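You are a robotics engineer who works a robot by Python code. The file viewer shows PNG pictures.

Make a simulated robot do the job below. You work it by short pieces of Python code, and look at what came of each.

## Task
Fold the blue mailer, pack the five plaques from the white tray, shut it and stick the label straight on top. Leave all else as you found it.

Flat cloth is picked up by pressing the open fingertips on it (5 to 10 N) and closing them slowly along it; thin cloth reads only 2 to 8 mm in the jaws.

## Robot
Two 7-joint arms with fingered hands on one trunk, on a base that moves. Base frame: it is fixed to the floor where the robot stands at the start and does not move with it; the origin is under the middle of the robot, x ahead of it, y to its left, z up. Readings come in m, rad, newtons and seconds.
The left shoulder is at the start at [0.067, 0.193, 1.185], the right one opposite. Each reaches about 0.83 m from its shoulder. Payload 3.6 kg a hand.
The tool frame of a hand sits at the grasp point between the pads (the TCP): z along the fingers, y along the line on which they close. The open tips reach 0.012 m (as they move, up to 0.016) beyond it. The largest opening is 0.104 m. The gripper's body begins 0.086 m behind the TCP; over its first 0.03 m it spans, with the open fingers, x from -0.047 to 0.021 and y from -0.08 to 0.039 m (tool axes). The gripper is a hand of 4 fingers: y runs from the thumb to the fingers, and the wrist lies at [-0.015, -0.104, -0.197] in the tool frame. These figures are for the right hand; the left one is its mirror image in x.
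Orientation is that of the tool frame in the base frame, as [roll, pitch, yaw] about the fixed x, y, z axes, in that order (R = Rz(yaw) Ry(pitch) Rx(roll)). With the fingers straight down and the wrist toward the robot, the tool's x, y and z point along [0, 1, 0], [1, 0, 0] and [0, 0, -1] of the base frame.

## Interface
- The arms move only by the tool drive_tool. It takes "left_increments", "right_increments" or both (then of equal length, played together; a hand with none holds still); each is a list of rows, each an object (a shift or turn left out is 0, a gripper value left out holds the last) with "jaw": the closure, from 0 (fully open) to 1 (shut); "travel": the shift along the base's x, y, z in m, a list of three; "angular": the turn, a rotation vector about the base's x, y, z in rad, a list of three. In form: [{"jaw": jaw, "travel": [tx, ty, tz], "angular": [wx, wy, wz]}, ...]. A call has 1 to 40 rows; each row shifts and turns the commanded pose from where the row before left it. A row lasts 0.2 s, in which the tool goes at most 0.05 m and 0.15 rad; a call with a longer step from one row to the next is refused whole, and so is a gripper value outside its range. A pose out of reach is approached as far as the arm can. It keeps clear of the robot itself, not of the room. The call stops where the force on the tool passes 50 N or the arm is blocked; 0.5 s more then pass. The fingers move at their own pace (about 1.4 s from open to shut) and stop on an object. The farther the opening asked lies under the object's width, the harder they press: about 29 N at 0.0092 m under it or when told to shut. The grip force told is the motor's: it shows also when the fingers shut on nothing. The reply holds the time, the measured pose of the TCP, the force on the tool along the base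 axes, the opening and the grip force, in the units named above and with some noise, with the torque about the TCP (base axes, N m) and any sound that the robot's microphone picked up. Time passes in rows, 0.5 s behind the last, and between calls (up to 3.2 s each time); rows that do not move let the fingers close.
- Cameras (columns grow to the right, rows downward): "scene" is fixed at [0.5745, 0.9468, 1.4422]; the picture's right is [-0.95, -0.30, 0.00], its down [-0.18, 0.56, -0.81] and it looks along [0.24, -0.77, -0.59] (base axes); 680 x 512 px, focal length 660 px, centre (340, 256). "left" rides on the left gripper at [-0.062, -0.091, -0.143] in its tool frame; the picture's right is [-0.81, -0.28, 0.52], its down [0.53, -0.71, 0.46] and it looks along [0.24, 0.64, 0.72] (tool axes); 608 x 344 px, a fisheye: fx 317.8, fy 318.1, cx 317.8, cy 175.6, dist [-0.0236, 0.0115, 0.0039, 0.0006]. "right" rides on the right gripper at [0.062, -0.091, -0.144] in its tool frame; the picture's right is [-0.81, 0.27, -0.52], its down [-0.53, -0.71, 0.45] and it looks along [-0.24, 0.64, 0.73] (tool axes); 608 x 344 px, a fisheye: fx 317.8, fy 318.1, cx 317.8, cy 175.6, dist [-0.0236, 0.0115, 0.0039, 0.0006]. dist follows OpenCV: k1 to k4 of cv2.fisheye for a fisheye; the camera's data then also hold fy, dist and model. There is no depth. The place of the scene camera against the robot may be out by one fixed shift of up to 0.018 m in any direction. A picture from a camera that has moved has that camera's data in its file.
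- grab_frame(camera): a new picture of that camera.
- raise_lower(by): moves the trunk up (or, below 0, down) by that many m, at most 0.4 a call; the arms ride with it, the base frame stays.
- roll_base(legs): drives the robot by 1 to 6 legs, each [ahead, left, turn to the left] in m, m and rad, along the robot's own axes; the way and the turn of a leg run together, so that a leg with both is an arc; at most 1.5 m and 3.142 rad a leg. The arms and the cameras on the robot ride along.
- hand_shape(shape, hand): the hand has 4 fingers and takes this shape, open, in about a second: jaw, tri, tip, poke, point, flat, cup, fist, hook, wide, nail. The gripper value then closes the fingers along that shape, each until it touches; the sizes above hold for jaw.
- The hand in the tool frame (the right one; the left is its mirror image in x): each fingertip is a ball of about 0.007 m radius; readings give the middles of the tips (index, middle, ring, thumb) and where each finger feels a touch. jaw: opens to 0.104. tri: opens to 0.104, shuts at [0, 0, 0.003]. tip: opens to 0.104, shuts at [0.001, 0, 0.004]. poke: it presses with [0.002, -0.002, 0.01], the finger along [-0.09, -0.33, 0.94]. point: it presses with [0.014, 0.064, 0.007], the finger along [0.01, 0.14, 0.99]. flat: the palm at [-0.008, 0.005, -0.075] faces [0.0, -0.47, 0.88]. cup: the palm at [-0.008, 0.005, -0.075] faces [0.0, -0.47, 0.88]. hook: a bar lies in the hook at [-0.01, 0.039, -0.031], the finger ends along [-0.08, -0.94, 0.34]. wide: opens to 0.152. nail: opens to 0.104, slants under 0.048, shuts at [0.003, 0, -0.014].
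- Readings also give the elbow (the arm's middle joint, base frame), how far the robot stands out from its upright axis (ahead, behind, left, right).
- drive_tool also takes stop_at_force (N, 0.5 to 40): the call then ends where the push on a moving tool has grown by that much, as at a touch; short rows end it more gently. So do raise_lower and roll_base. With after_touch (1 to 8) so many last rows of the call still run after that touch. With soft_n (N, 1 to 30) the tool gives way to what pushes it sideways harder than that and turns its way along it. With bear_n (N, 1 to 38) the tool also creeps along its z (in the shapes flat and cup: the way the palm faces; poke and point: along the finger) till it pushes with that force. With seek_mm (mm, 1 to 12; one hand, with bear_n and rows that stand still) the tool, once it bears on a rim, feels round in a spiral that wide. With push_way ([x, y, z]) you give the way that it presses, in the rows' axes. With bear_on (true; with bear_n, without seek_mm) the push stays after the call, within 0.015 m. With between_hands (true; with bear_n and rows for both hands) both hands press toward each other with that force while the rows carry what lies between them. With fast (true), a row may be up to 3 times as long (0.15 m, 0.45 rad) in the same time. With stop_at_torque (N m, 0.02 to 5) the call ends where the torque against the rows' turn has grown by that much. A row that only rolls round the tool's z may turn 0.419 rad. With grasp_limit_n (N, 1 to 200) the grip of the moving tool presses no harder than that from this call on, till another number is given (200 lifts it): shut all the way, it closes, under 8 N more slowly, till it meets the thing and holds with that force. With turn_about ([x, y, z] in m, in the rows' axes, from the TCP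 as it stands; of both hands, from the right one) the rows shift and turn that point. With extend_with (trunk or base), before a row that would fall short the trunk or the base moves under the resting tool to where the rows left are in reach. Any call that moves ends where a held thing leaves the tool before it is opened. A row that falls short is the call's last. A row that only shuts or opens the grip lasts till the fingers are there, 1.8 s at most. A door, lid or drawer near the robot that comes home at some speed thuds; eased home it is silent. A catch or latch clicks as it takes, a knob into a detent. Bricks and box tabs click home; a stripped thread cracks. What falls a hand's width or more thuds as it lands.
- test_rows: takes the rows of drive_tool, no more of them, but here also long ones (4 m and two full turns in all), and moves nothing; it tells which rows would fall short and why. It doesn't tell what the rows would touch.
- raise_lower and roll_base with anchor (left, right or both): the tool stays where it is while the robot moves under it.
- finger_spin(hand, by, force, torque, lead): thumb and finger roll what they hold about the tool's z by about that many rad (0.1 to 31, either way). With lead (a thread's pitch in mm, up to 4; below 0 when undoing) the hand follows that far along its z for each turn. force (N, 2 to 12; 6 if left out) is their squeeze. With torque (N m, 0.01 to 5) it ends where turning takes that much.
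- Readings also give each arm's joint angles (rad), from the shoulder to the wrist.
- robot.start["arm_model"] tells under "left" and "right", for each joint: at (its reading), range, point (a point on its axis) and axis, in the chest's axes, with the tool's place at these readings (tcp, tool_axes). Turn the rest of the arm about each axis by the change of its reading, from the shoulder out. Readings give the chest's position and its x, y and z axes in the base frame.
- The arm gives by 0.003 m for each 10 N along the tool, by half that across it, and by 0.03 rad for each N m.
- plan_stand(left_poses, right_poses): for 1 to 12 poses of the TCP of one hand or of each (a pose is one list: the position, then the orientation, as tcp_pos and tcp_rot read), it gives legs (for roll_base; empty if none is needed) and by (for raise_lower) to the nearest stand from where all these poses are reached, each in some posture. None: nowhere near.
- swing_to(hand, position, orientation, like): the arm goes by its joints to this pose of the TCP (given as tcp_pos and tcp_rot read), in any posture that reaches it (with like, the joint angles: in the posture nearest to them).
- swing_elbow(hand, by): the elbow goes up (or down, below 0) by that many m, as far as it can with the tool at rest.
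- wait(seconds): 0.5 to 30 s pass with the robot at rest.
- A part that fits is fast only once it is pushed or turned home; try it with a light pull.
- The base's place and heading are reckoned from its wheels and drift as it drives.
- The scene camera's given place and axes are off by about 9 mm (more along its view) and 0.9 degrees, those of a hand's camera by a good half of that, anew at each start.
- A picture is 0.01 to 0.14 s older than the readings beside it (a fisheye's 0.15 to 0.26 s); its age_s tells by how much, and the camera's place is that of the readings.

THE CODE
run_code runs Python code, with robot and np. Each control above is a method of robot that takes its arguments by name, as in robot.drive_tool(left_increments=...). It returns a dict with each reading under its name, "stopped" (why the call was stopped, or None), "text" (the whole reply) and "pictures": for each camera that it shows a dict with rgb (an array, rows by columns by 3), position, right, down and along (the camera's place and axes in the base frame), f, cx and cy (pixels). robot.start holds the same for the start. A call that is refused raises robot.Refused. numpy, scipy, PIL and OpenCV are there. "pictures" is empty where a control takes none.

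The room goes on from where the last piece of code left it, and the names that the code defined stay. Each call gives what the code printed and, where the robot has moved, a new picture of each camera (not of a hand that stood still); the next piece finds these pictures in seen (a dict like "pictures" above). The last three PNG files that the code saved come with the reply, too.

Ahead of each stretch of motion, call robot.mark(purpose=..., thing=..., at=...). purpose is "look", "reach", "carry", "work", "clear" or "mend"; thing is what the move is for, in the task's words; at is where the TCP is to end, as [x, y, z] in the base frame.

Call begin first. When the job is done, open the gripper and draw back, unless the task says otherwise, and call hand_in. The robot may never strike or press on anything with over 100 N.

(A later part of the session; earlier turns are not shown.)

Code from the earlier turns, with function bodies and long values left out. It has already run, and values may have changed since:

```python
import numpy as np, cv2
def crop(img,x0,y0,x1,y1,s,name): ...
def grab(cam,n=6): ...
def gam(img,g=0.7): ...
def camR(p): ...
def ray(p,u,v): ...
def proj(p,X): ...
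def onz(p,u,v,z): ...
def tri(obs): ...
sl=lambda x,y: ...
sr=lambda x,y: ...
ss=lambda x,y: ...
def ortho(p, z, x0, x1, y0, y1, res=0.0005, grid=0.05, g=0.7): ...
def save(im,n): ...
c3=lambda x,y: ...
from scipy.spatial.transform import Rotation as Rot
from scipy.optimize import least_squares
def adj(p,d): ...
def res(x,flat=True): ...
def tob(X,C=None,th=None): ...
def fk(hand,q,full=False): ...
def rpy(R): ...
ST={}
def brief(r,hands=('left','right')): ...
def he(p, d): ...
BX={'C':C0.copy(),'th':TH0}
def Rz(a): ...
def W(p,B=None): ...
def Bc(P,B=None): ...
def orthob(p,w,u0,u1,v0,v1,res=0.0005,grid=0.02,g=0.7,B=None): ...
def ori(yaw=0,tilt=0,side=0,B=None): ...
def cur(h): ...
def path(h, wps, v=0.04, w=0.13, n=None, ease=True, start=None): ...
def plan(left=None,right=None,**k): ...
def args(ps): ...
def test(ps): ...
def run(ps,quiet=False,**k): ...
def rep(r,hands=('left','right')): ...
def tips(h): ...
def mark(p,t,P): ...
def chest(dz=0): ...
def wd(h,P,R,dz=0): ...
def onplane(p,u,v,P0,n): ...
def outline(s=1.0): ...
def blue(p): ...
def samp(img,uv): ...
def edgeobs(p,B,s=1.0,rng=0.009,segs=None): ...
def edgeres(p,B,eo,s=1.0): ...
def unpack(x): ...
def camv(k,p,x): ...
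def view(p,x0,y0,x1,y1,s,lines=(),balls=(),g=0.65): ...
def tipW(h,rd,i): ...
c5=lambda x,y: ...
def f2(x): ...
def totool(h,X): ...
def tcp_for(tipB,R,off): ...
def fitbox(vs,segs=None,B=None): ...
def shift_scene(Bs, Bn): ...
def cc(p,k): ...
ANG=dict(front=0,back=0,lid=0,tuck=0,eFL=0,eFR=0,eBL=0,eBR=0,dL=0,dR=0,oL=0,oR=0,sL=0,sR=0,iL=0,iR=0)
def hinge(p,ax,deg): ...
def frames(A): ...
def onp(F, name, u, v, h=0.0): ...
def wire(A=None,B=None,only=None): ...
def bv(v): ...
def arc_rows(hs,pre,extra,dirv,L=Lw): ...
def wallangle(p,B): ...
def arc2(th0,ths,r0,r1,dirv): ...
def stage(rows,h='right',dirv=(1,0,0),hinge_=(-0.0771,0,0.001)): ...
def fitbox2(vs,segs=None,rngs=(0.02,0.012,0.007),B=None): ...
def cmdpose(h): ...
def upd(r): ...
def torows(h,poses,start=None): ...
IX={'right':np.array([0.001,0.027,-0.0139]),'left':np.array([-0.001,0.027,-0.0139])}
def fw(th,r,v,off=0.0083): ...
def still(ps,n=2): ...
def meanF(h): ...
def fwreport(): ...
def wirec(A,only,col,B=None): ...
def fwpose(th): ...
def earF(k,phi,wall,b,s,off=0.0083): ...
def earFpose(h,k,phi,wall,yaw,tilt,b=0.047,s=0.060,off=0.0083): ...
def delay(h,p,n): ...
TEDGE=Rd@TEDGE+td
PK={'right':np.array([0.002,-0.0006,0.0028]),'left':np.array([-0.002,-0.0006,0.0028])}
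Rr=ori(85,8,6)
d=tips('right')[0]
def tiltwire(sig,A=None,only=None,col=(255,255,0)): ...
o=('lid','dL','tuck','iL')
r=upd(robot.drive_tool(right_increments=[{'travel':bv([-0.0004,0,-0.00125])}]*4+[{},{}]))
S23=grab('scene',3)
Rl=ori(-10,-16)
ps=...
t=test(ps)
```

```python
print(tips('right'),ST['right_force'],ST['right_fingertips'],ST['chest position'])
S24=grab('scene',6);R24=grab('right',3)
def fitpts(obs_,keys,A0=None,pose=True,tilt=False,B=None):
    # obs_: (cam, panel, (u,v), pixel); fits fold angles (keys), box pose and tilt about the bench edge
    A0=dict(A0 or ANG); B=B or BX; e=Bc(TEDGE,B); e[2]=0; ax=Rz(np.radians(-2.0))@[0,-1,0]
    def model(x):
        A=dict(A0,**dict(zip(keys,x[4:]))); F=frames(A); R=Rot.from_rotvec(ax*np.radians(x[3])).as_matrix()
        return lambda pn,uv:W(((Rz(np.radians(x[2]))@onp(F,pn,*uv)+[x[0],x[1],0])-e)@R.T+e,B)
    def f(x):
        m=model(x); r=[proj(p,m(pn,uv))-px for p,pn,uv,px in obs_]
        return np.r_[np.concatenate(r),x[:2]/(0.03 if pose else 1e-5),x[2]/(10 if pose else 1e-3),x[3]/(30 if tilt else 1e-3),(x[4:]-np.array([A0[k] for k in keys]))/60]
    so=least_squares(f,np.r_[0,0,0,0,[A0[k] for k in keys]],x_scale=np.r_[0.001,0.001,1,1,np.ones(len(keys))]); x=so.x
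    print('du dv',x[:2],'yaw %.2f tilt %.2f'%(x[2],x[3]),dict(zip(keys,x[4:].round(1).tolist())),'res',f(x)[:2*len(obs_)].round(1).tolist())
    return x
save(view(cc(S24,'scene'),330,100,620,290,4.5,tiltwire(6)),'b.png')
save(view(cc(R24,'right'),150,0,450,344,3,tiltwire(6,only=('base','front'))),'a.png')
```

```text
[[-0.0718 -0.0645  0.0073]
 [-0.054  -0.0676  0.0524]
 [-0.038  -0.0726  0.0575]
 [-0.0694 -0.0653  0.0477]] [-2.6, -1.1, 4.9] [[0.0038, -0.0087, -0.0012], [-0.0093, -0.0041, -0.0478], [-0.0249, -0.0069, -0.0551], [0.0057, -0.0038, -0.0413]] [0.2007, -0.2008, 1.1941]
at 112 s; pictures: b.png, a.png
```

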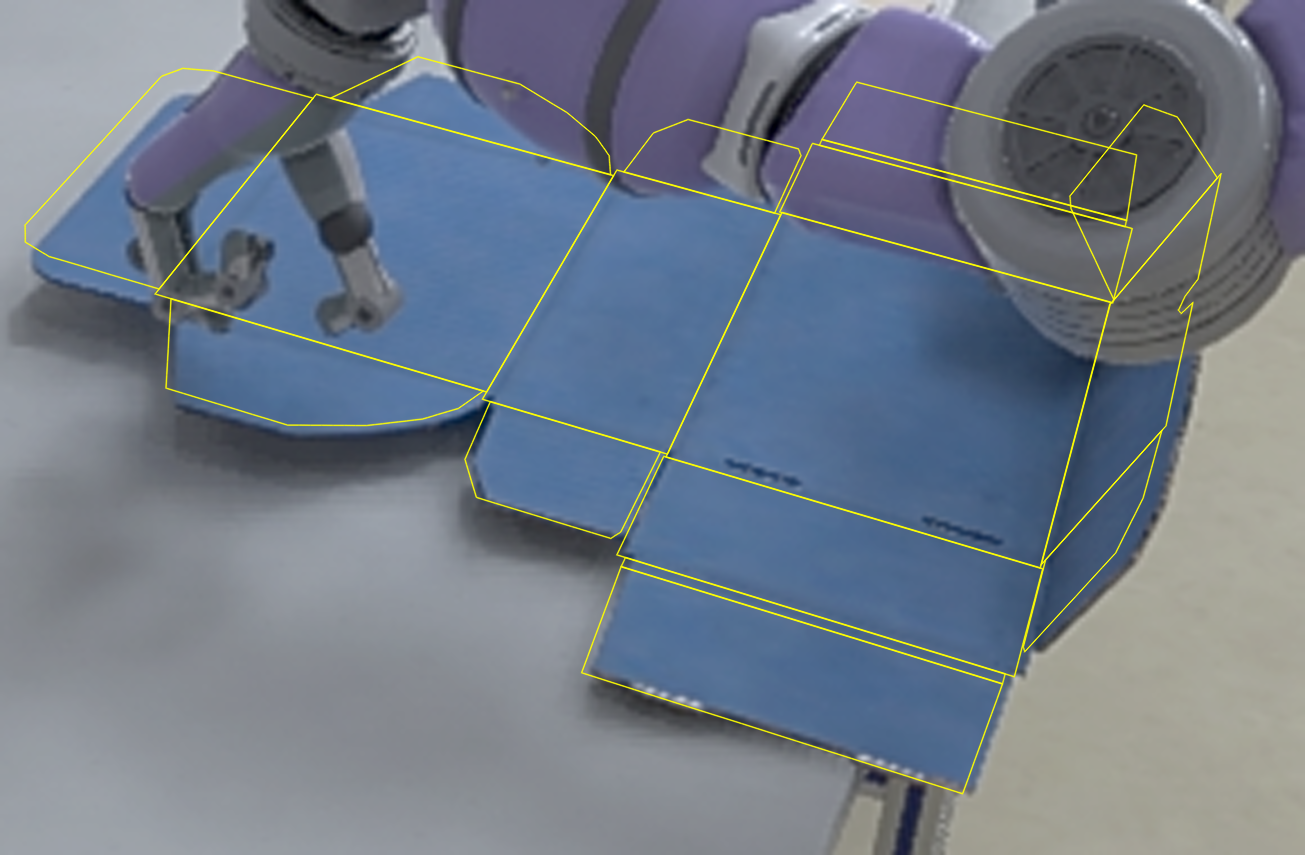

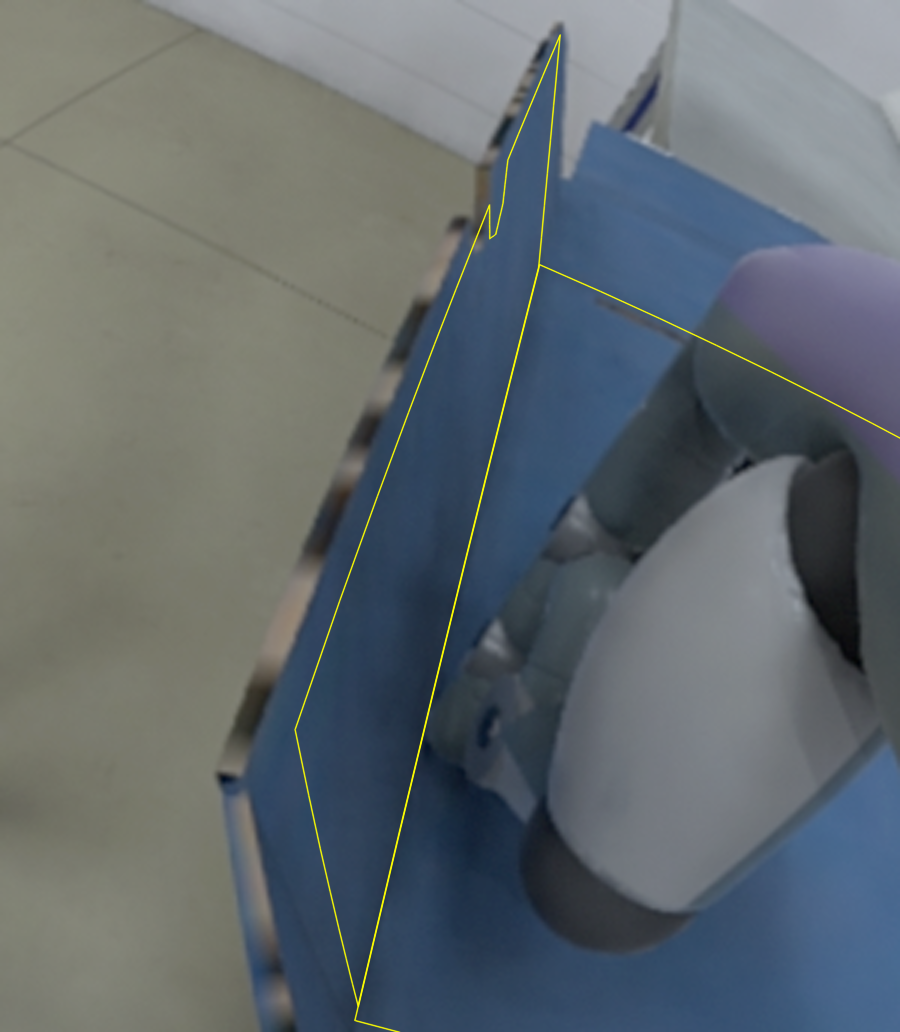

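```python
mark('mend','lid of the blue mailer',tcp_for([0.262,0.143,0.047],Rl,IX['left']))
run(plan(left=[(tcp_for([0.299,0.146,0.0515],Rl,IX['left']),Rl,None)],v=0.014),quiet=True)
P,R=cur('right'); tipT=np.array(ST['right_fingertips'][0])
dR_=Rot.from_rotvec(R[:,0]*np.radians(-8)); tipw=R@tipT; sh=tipw-dR_.apply(tipw)
rows=[{'travel':list(sh/4+np.array([0,0,-0.0009])),'angular':list(dR_.as_rotvec()/4)}]*4+[{},{}]
r=upd(robot.drive_tool(right_increments=rows)); rep(r); print(ST['right_fingertips'][0])
S25=grab('scene',3)
save(view(cc(S25,'scene'),330,90,620,290,4.5,tiltwire(11,only=o)),'b.png')
```

```text
t 114.9 stopped: None
  left box [0.2692 0.1523 0.0458] F [-0.7 -0.6  0.1] M [ 0.   -0.02 -0.02] w 0.0414 gf 0.0
    tips [[0.2986, 0.1466, 0.0519], [0.28, 0.1595, 0.0919], [0.2824, 0.1749, 0.101], [0.2472, 0.1552, 0.0685]]
  right box [-0.0655 -0.054   0.0035] F [-3.3 -0.6  7.1] M [-0.07  0.02  0.02] w 0.0 gf 0.1
    tips [[-0.0704, -0.0619, 0.0027], [-0.0527, -0.072, 0.0471], [-0.0369, -0.0779, 0.0516], [-0.0685, -0.0685, 0.0433]]
  * left_mean force [0.07, 0.07, -0.1]
  * right_mean force [-3.06, 0.2, 7.11]
  * right_touch [[-0.0006, -0.0082, 0.0054], None, None, None]
  * right joints allow a turn about the tool's z of [0.349, -3.84]
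[0.0042, -0.0082, -0.001]
at 115 s; pictures: scene, right, left, b.png
```

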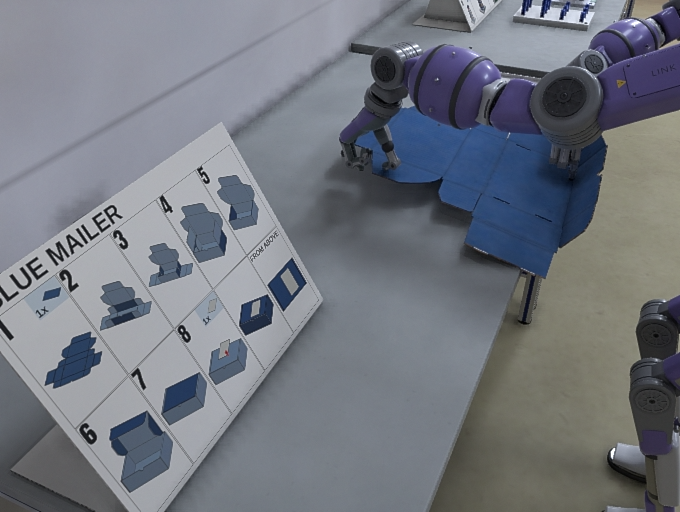

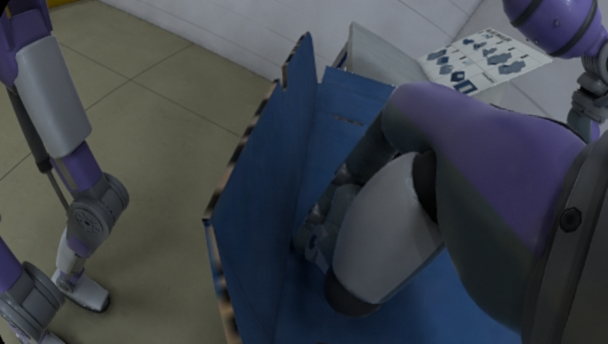

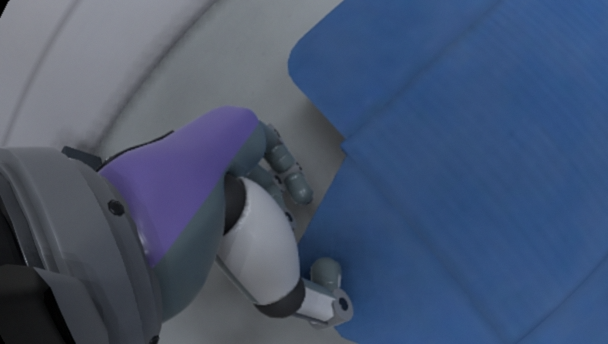

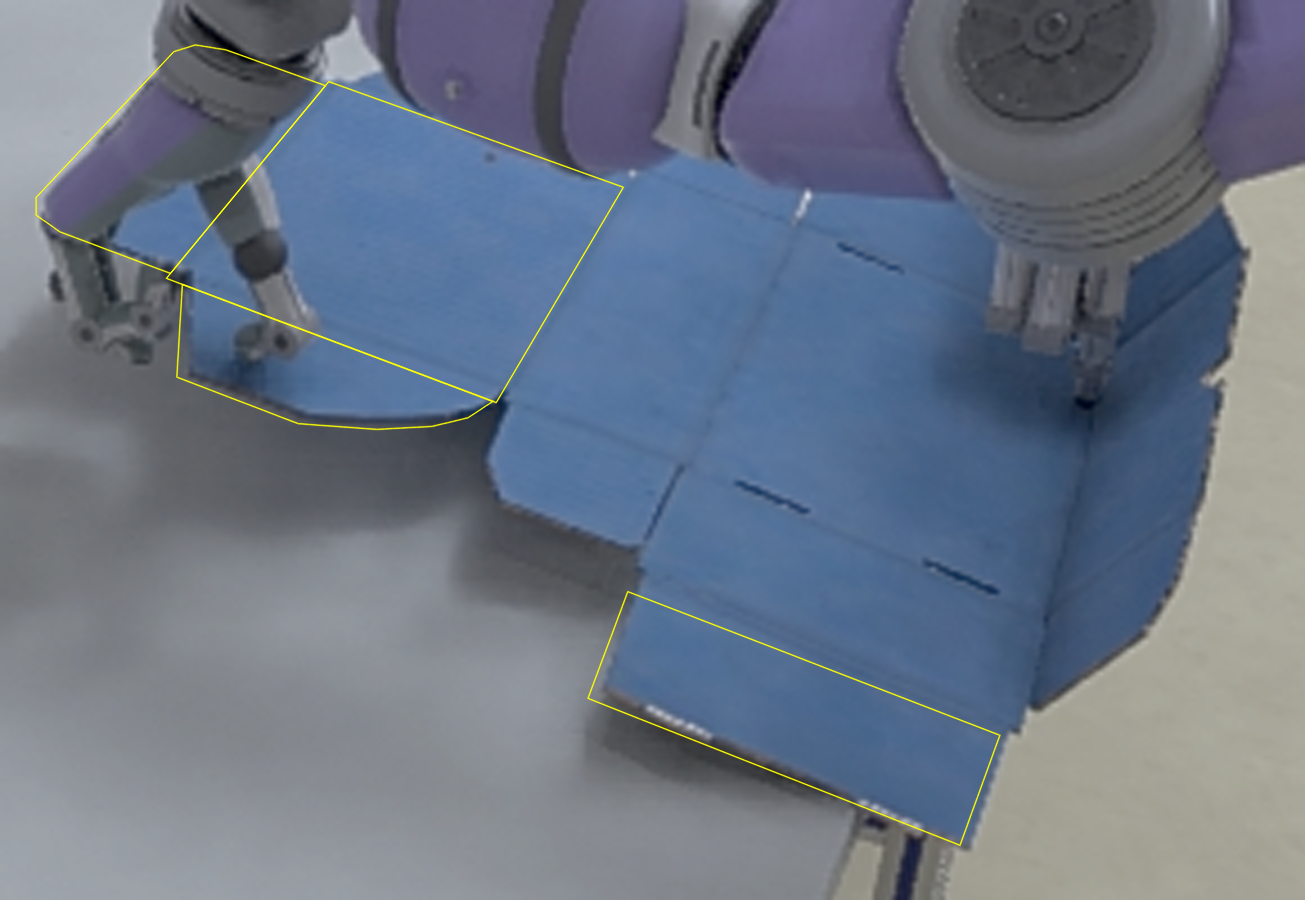

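```python
run(plan(left=[(tcp_for([0.280,0.144,0.0495],Rl,IX['left']),Rl,None),(tcp_for([0.259,0.143,0.046],Rl,IX['left']),Rl,None)],v=0.014))
L24=grab('left',3);S24=grab('scene',3)
save(view(cc(L24,'left'),220,60,480,344,3.5),'a.png')
```

```text
t 116.2 stopped: None
  left box [0.2293 0.1512 0.041 ] F [3.3 1.6 1.3] M [-0.    0.01  0.11] w 0.0416 gf 0.0
    tips [[0.2598, 0.1444, 0.046], [0.2395, 0.1587, 0.0872], [0.2417, 0.1742, 0.0962], [0.207, 0.1542, 0.0634]]
  * left_touch [[0.0002, 0.0319, -0.0209], [0.009, 0.0311, -0.0237], None, None]
  * right_touch [[-0.002, -0.0047, 0.0066], None, None, None]
  * left joints allow a turn about the tool's z of [0.873, -1.222]
at 116 s; pictures: scene, left, a.png
```

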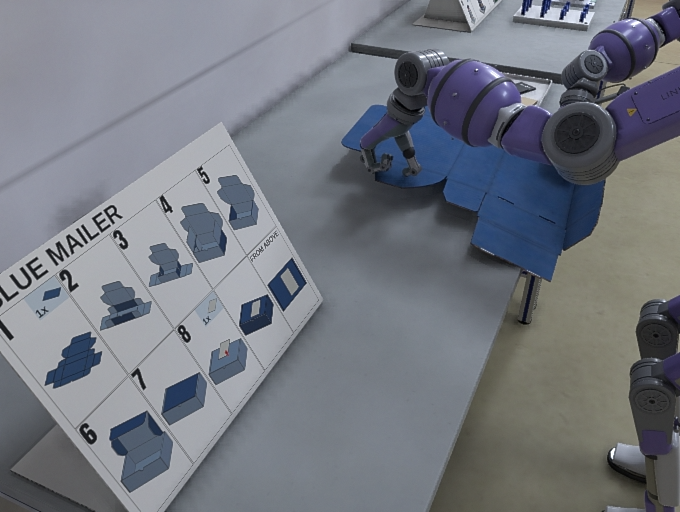

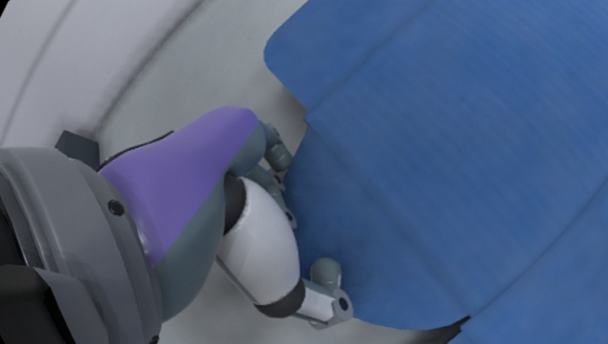

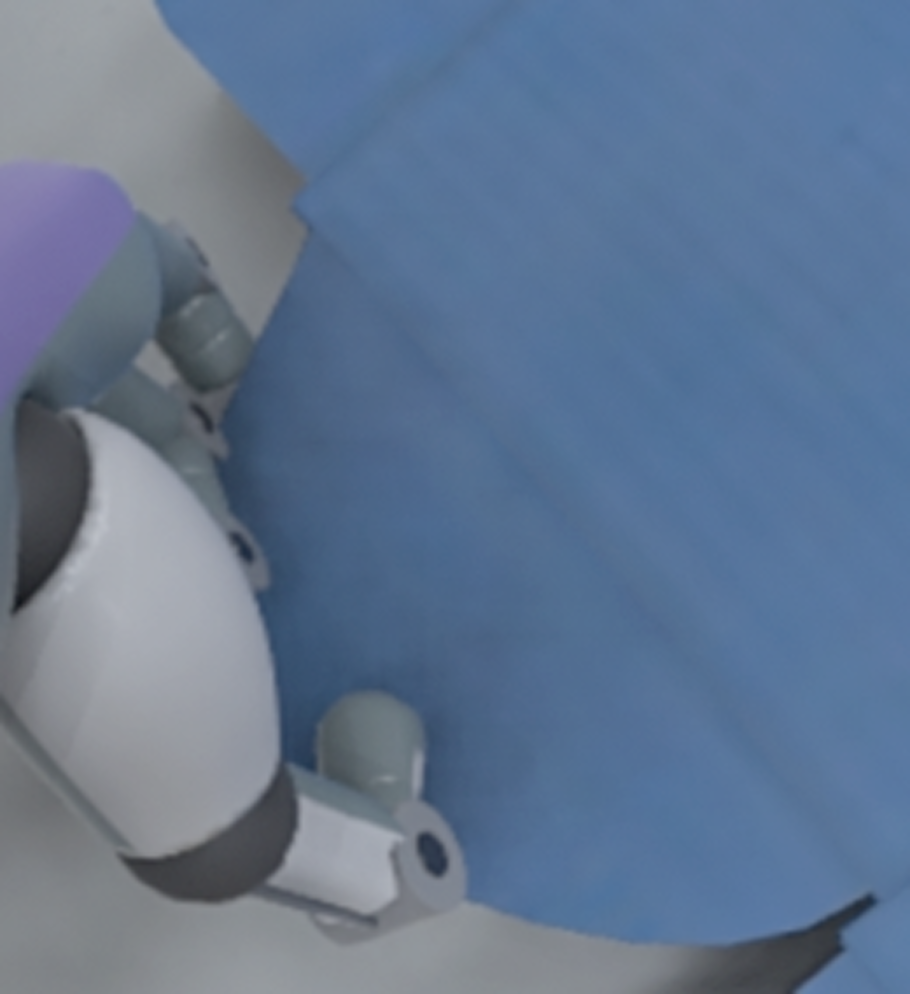

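```python
S26=grab('scene',8);L26=grab('left',4);R26=grab('right',3)
save(view(cc(S26,'scene'),330,90,620,290,4.5),'b.png')
print(tips('right'),ST['right_force'])
```

```text
[[-0.0702 -0.059   0.0025]
 [-0.0541 -0.0727  0.0473]
 [-0.0383 -0.0785  0.0518]
 [-0.0699 -0.0691  0.0435]] [-3.8, 0.0, 6.8]
at 116 s; pictures: b.png
```

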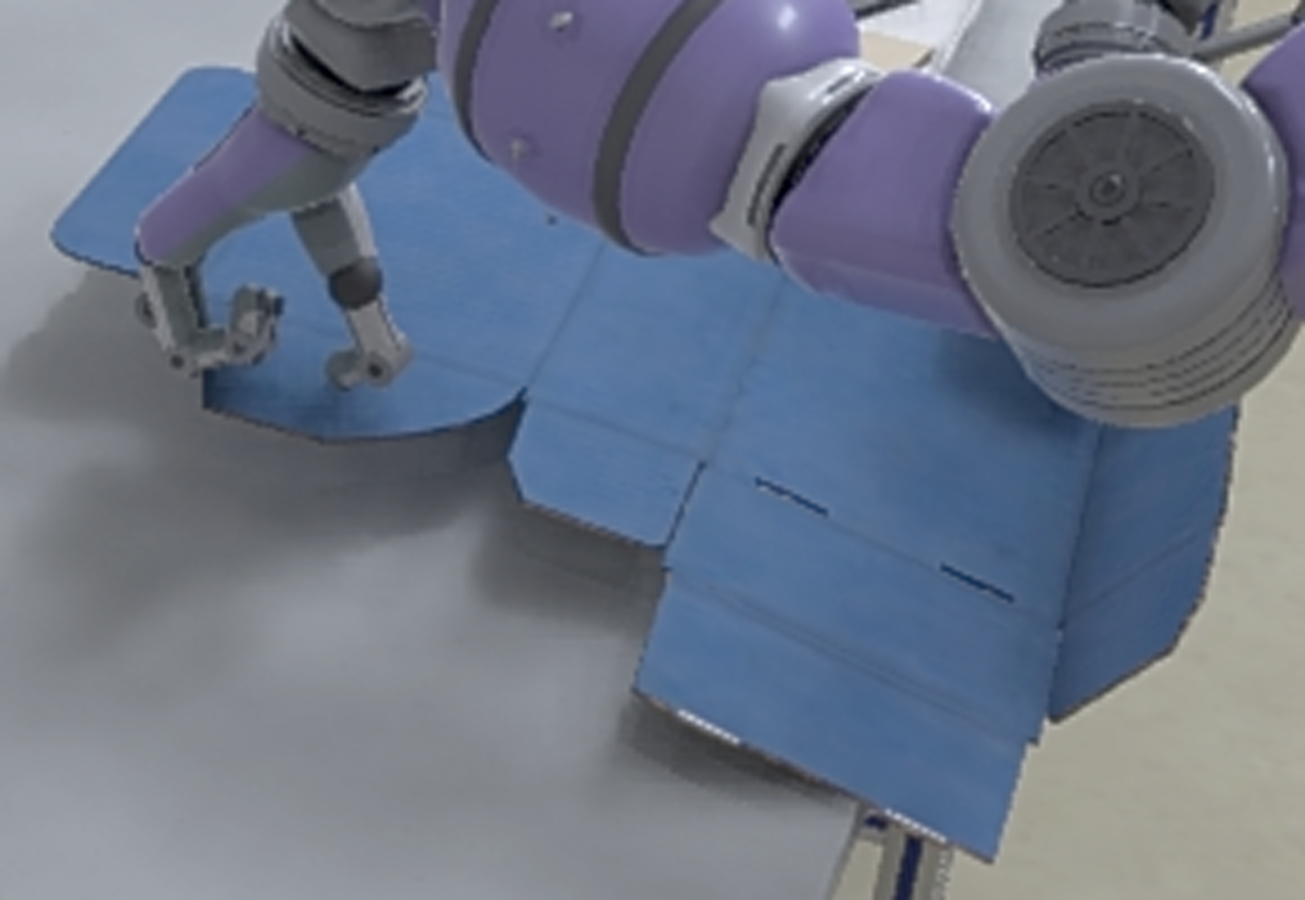

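```python
def px(x0,y0,s): return lambda x,y:np.array([x0+x/s-.5,y0+y/s-.5])
sp=px(330,90,4.5); Sx=cc(S26,'scene'); lp=px(220,60,3.5); Lx=cc(L24,'left')
ob=[(Sx,'iL',(-0.0715,0.283),sp(993,858)),(Sx,'iL',(0.0715,0.283),sp(634,688)),(Sx,'eBL',(0.1395,0.1905),sp(523,497)),(Sx,'eBL',(0.1515,0.166),sp(508,457)),
(Sx,'dL',(0.278,0.18),sp(203,402)),(Sx,'dL',(0.224,0.18),sp(322,438)),(Sx,'base',(0.041,0.114),sp(792,497)),(Sx,'base',(-0.041,0.114),sp(977,583)),(Sx,'oL',(-0.0785,0.2005),sp(1038,742)),
(Sx,'eFL',(-0.1395,0.1905),sp(1172,650)),(Sx,'eFL',(-0.0835,0.1905),sp(1055,720)),(Sx,'tuck',(0.376,-0.1),sp(190,68)),(Sx,'tuck',(0.376,0.1),sp(52,240)),
(Lx,'lid',(0.3095,0.111),lp(293,208)),(Lx,'lid',(0.159,0.111),lp(874,895))]
x=fitpts(ob,['back','lid','front'],tilt=True)
```

```text
du dv [-0.0072 -0.0048] yaw 1.29 tilt 17.19 {'back': -8.2, 'lid': -3.3, 'front': 66.2} res [0.0, 0.4, 0.1, -0.1, -0.3, 1.0, 0.1, 1.1, -0.1, -1.6, 1.3, -1.8, 0.1, -0.4, 0.1, -0.2, -0.1, -0.1, 0.6, -0.4, -0.9, -0.3, 2.6, 0.6, 0.0, 2.1, -1.1, 0.4, 0.1, -0.7]
at 116 s; pictures: none, as the robot has not moved
```

```python
Bt={'C':W([x[0]-0.002,x[1],0])[:2],'th':BX['th']+np.radians(x[2])}
BX.update(Bt); print('edge',Bc(TEDGE))
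Rr=ori(18,15)
mark('work','blue mailer',tcp_for([0.006,-0.035,0.009],Rr,PK['right']))
ps=plan(right=[(tcp_for([-0.052,-0.054,0.018],ori(78,16,5),PK['right']),ori(78,16,5),None),(tcp_for([-0.012,-0.04,0.028],ori(40,15,2),PK['right']),ori(40,15,2),None),(tcp_for([0.006,-0.035,0.0225],Rr,PK['right']),Rr,None)])
print([round(wd('right',p[0],p[1]),3) for p in ps['right']])
t=test(ps)
if 'every row' in t:
    r=run(ps); rep(r,['left'])
    L27=grab('left',2); save(view(cc(L27,'left'),220,60,480,344,3.5),'a.png')
```

```text
edge [-0.0357  0.0144  0.    ]
[np.float64(0.373), np.float64(0.358), np.float64(0.345), np.float64(0.333), np.float64(0.322), np.float64(0.312), np.float64(0.306), np.float64(0.303), np.float64(0.304), np.float64(0.305)]
{'right': 10} every row is in reach
right fingertips at the last pose, as now bent (base frame): [[0.54, -0.286, 0.805], [0.532, -0.301, 0.851], [0.531, -0.317, 0.858], [0.531, -0.285, 0.846]]
t 119.3 stopped: None
  right box [ 0.007  -0.0393  0.0228] F [-0.6  0.3  0.7] M [-0.02 -0.02  0.  ] w 0.0 gf 0.0
    tips [[0.0071, -0.0361, 0.0206], [-0.0056, -0.053, 0.068], [-0.0052, -0.0692, 0.0744], [-0.0083, -0.0376, 0.0624]]
  * left_touch [[-0.0012, 0.0249, -0.0188], [0.0085, 0.0271, -0.0219], None, None]
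  * right joints allow a turn about the tool's z of [1.571, -5.236]
t 119.3 stopped: None
  left box [0.2425 0.1478 0.0404] F [ 0.1 -0.4 -1. ] M [ 0.04  0.   -0.01] w 0.0408 gf 0.1
    tips [[0.2712, 0.1407, 0.0463], [0.2531, 0.155, 0.0865], [0.2557, 0.1704, 0.0955], [0.2204, 0.1513, 0.0629]]
  * left_touch [[-0.0012, 0.0249, -0.0188], [0.0085, 0.0271, -0.0219], None, None]
  * right joints allow a turn about the tool's z of [1.571, -5.236]
at 119 s; pictures: scene, right, a.png
```

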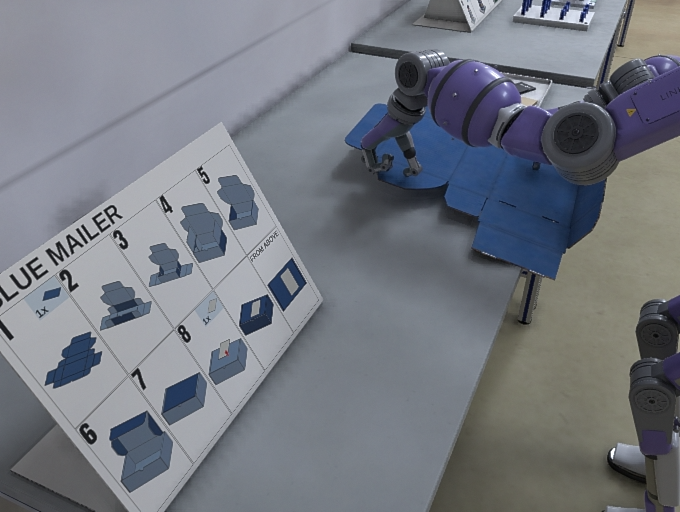

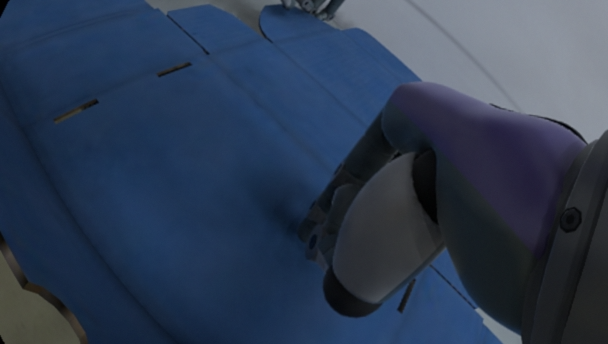

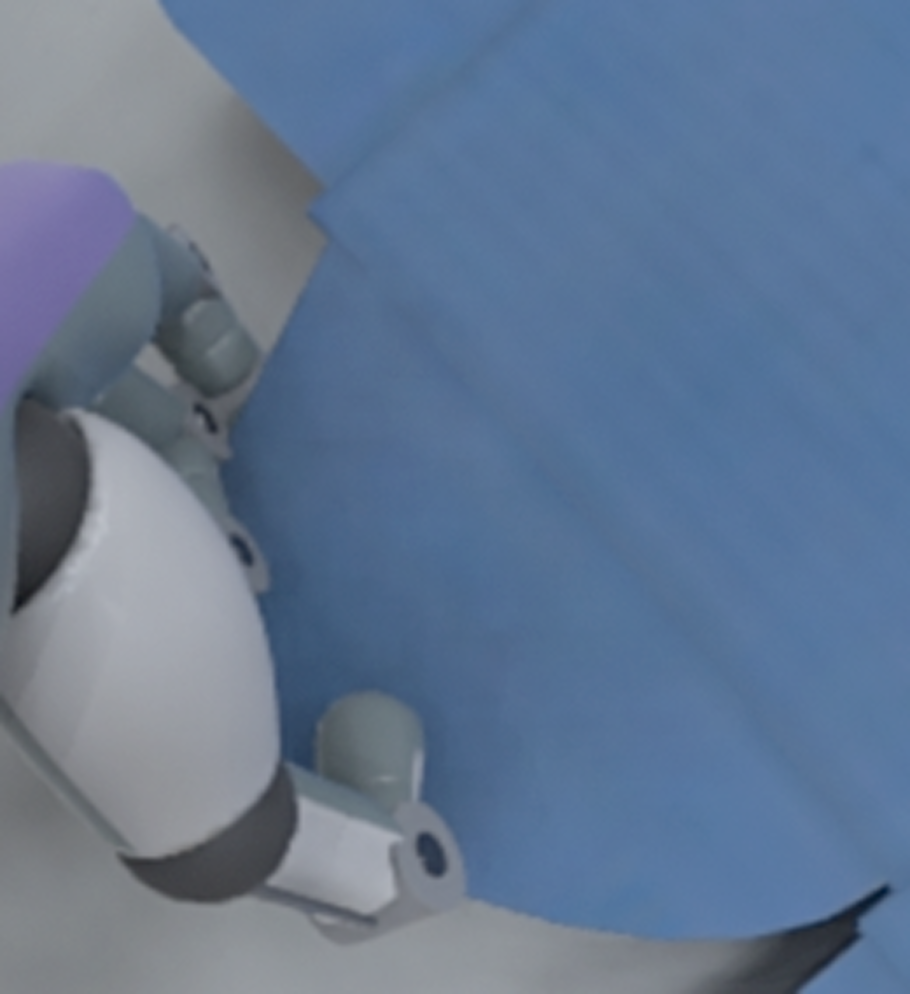

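```python
ti=tips('left')[0]; Rl2=ori(-11,-9)
ps=plan(right=[(tcp_for([0.006,-0.035,0.0065],Rr,PK['right']),Rr,None)],left=[(tcp_for(ti+[-0.0025,0,0],Rl2,IX['left']),Rl2,None)],n=5)
run(ps,quiet=True)
r=upd(robot.drive_tool(right_increments=[{}]*4,bear_n=15,push_way=[0,0,-1],bear_on=True)); rep(r); print(ST['right_fingertips'][0])
S27=grab('scene',5);L27=grab('left',3);R27=grab('right',3)
A=dict(ANG,back=14,lid=3)
save(view(cc(S27,'scene'),330,90,620,290,4.5,wire(A)),'b.png');save(np.hstack([view(cc(L27,'left'),220,0,520,344,2.2,wire(A)),view(cc(R27,'right'),0,0,330,344,2.2,wire(A))]),'a.png')
```

```text
t 122.0 stopped: None
  left box [0.2409 0.1476 0.0351] F [ 0.   1.2 -1.4] M [0.05 0.05 0.02] w 0.0407 gf 0.0
    tips [[0.2698, 0.1409, 0.0439], [0.2458, 0.1558, 0.082], [0.2472, 0.1714, 0.091], [0.2162, 0.1514, 0.0547]]
  right box [ 0.0066 -0.0356  0.0108] F [-2.2 -3.  14.1] M [ 0.11 -0.08  0.01] w 0.0 gf 0.2
    tips [[0.0058, -0.0336, 0.0082], [-0.0065, -0.0498, 0.0557], [-0.006, -0.0661, 0.0619], [-0.0091, -0.0344, 0.0503]]
  * left_mean force [-0.05, -0.07, -1.72]
  * left_touch [[-0.0018, 0.0265, -0.0188], [0.0096, 0.026, -0.0235], None, None]
  * right_mean force [-1.08, -1.42, 10.55]
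  * right_still pressing with 15
  * right_touch [[0.0051, 0.0026, 0.0114], None, None, None]
  * right joints allow a turn about the tool's z of [1.222, -5.236]
[0.0022, -0.0009, 0.0025]
at 122 s; pictures: scene, right, left, b.png, a.png
```

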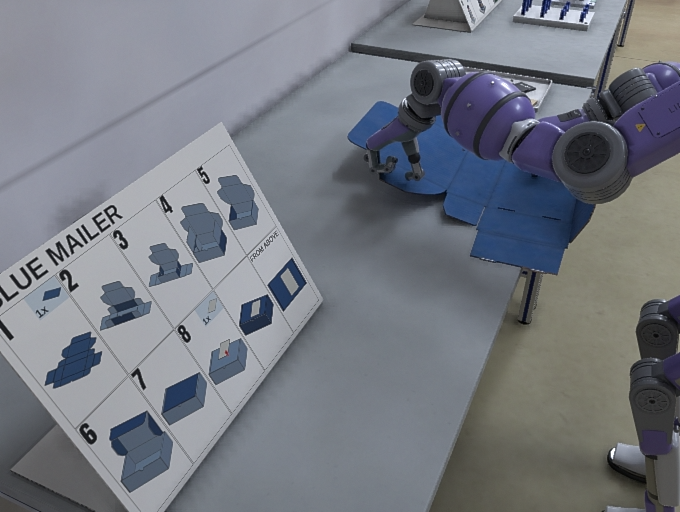

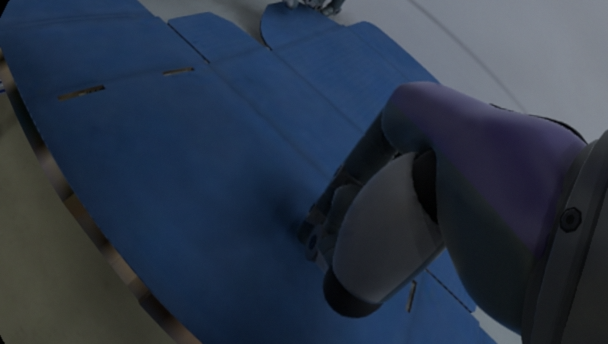

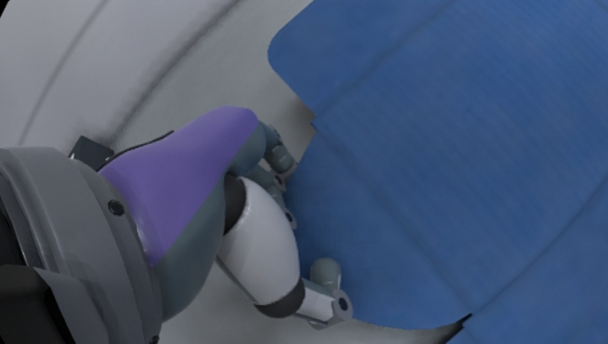

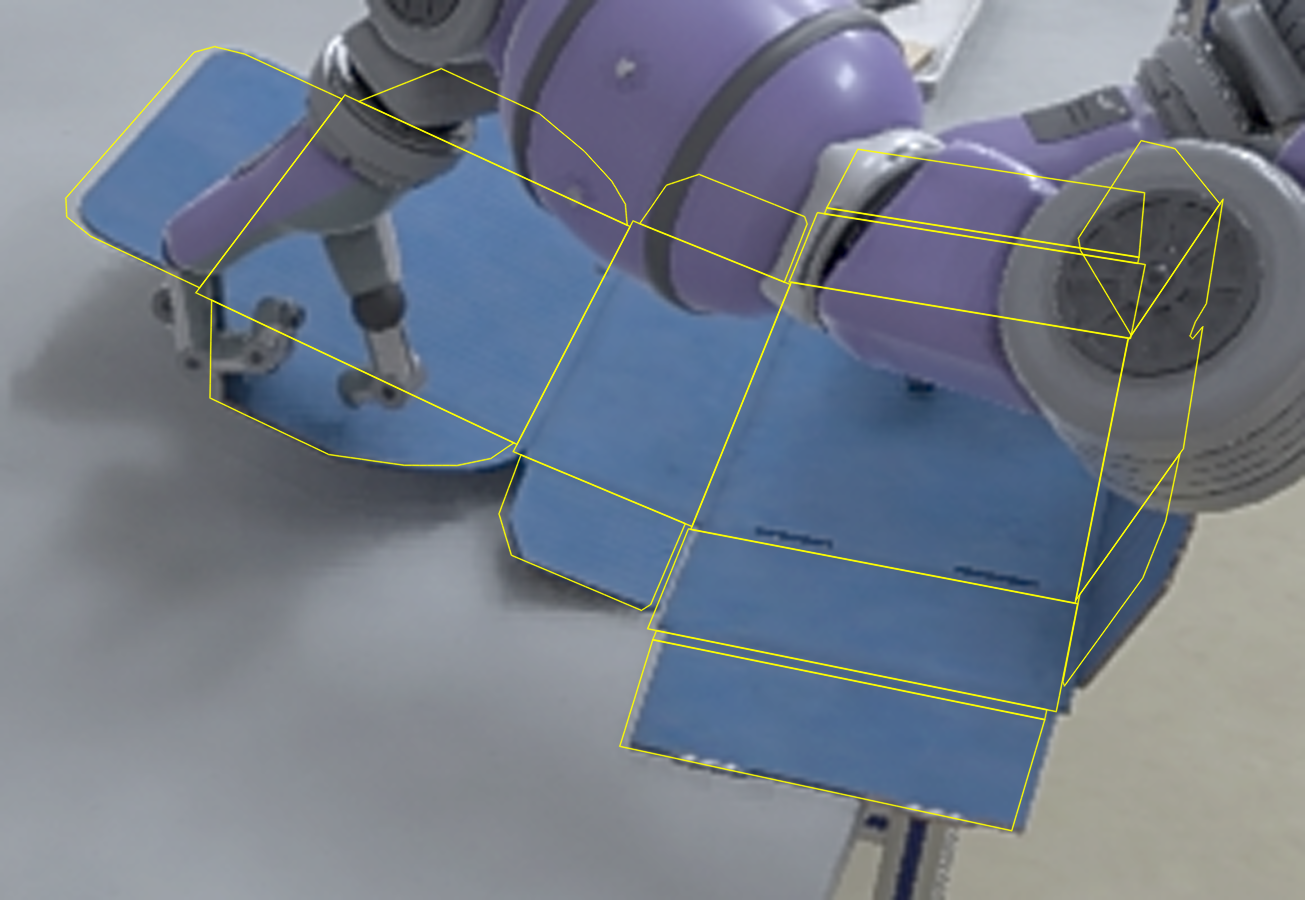

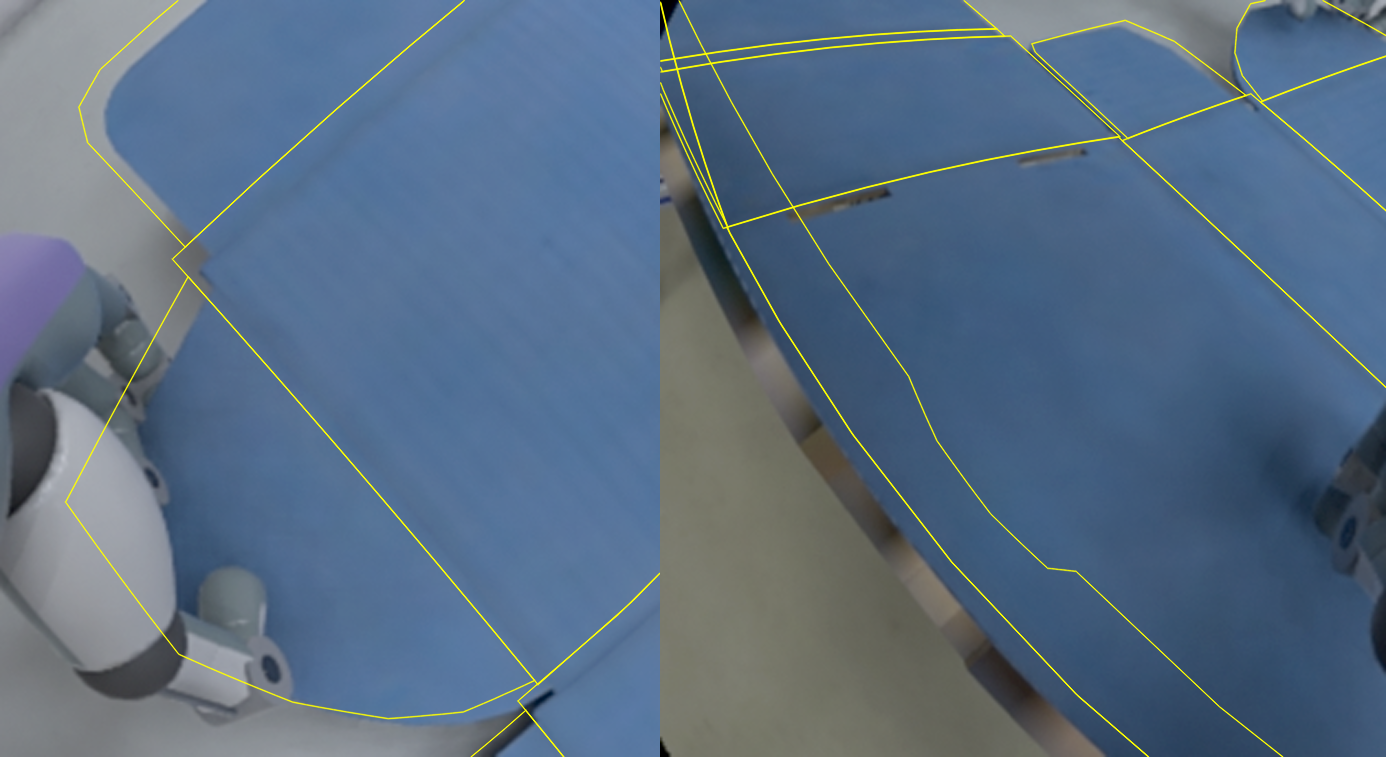

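```python
S=cc(grab('scene'),'scene'); L=cc(grab('left'),'left'); Rr=cc(grab('right'),'right')
A=dict(ANG,back=14,lid=3)
save(view(S,0,0,680,512,2,wire(A)),'a.png')
save(view(L,0,0,608,344,2,wire(A)),'b.png')
save(view(Rr,0,0,608,344,2,wire(A)),'c.png')
```

```text
at 122 s; pictures: a.png, b.png, c.png
```

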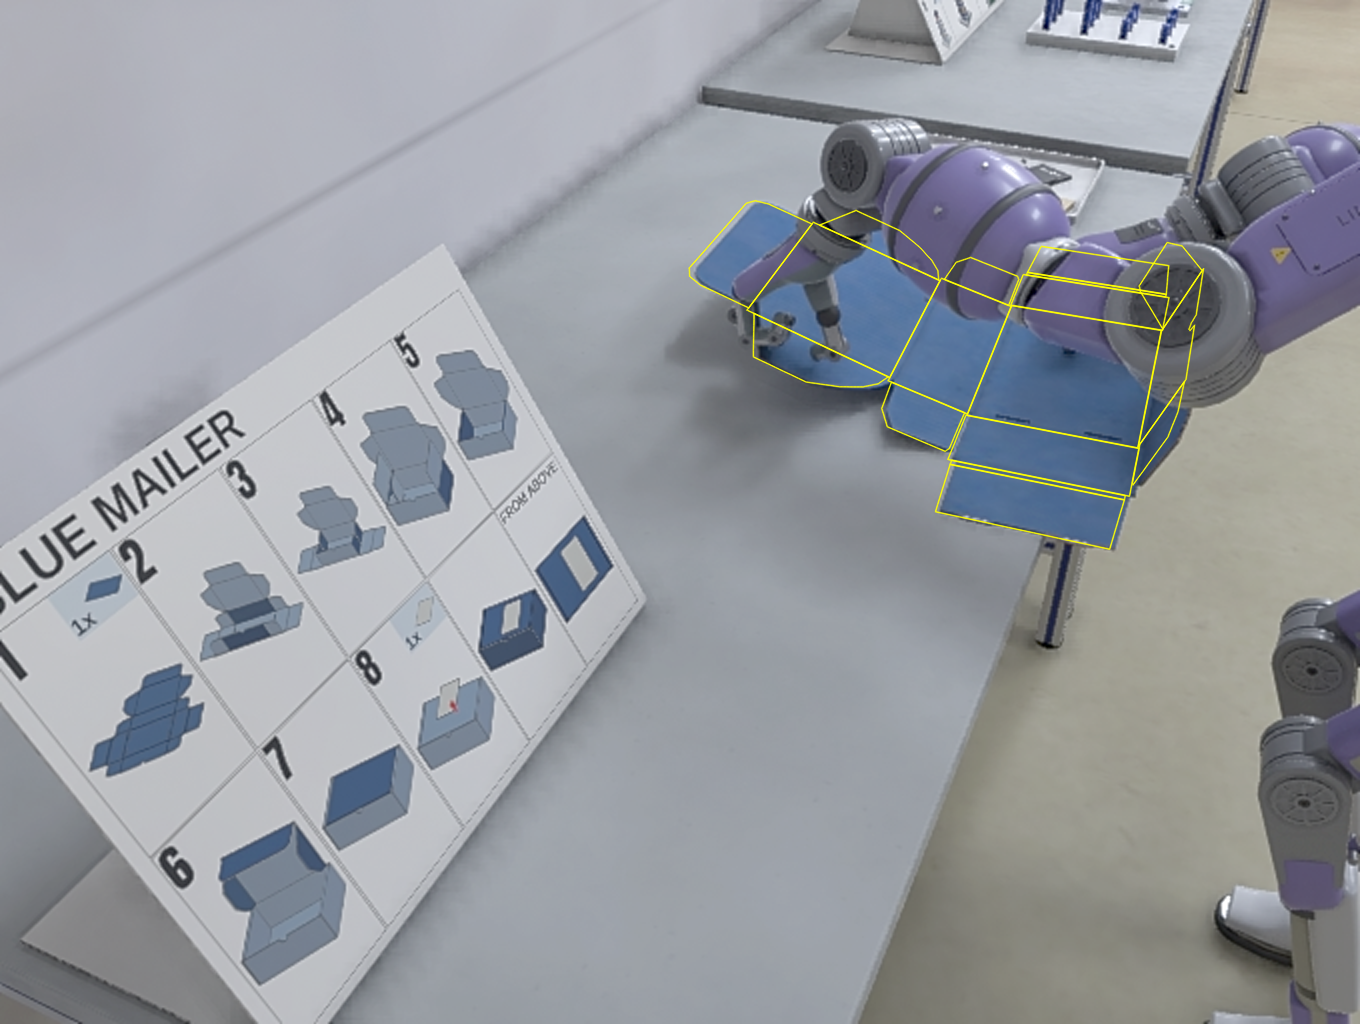

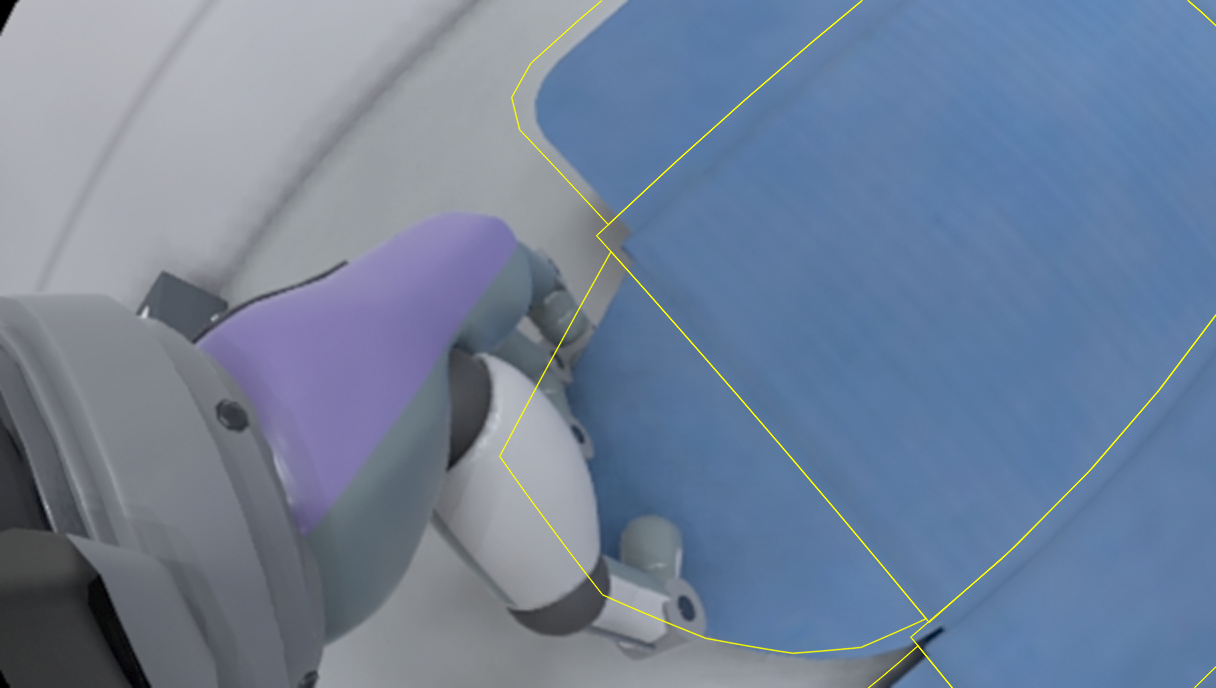

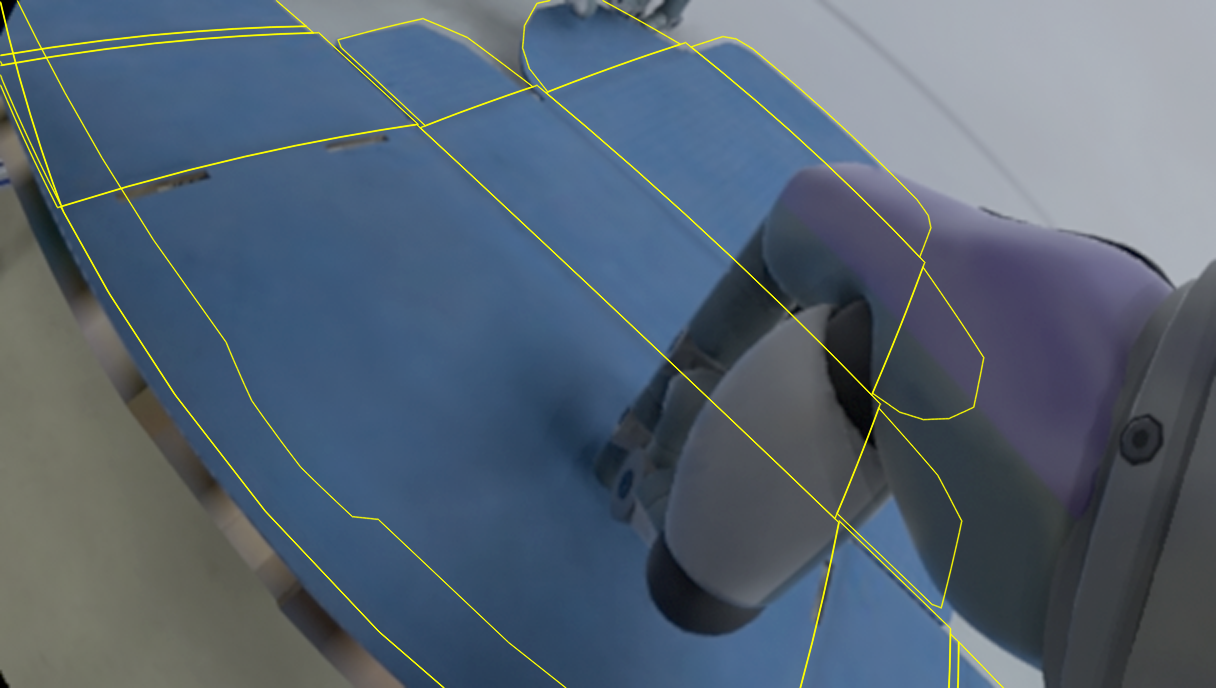

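```python
save(view(L,240,20,500,344,4),'a.png')
save(view(Rr,0,0,380,120,4),'b.png')
save(view(S,330,90,610,290,5),'c.png')
```

```text
at 122 s; pictures: a.png, b.png, c.png
```

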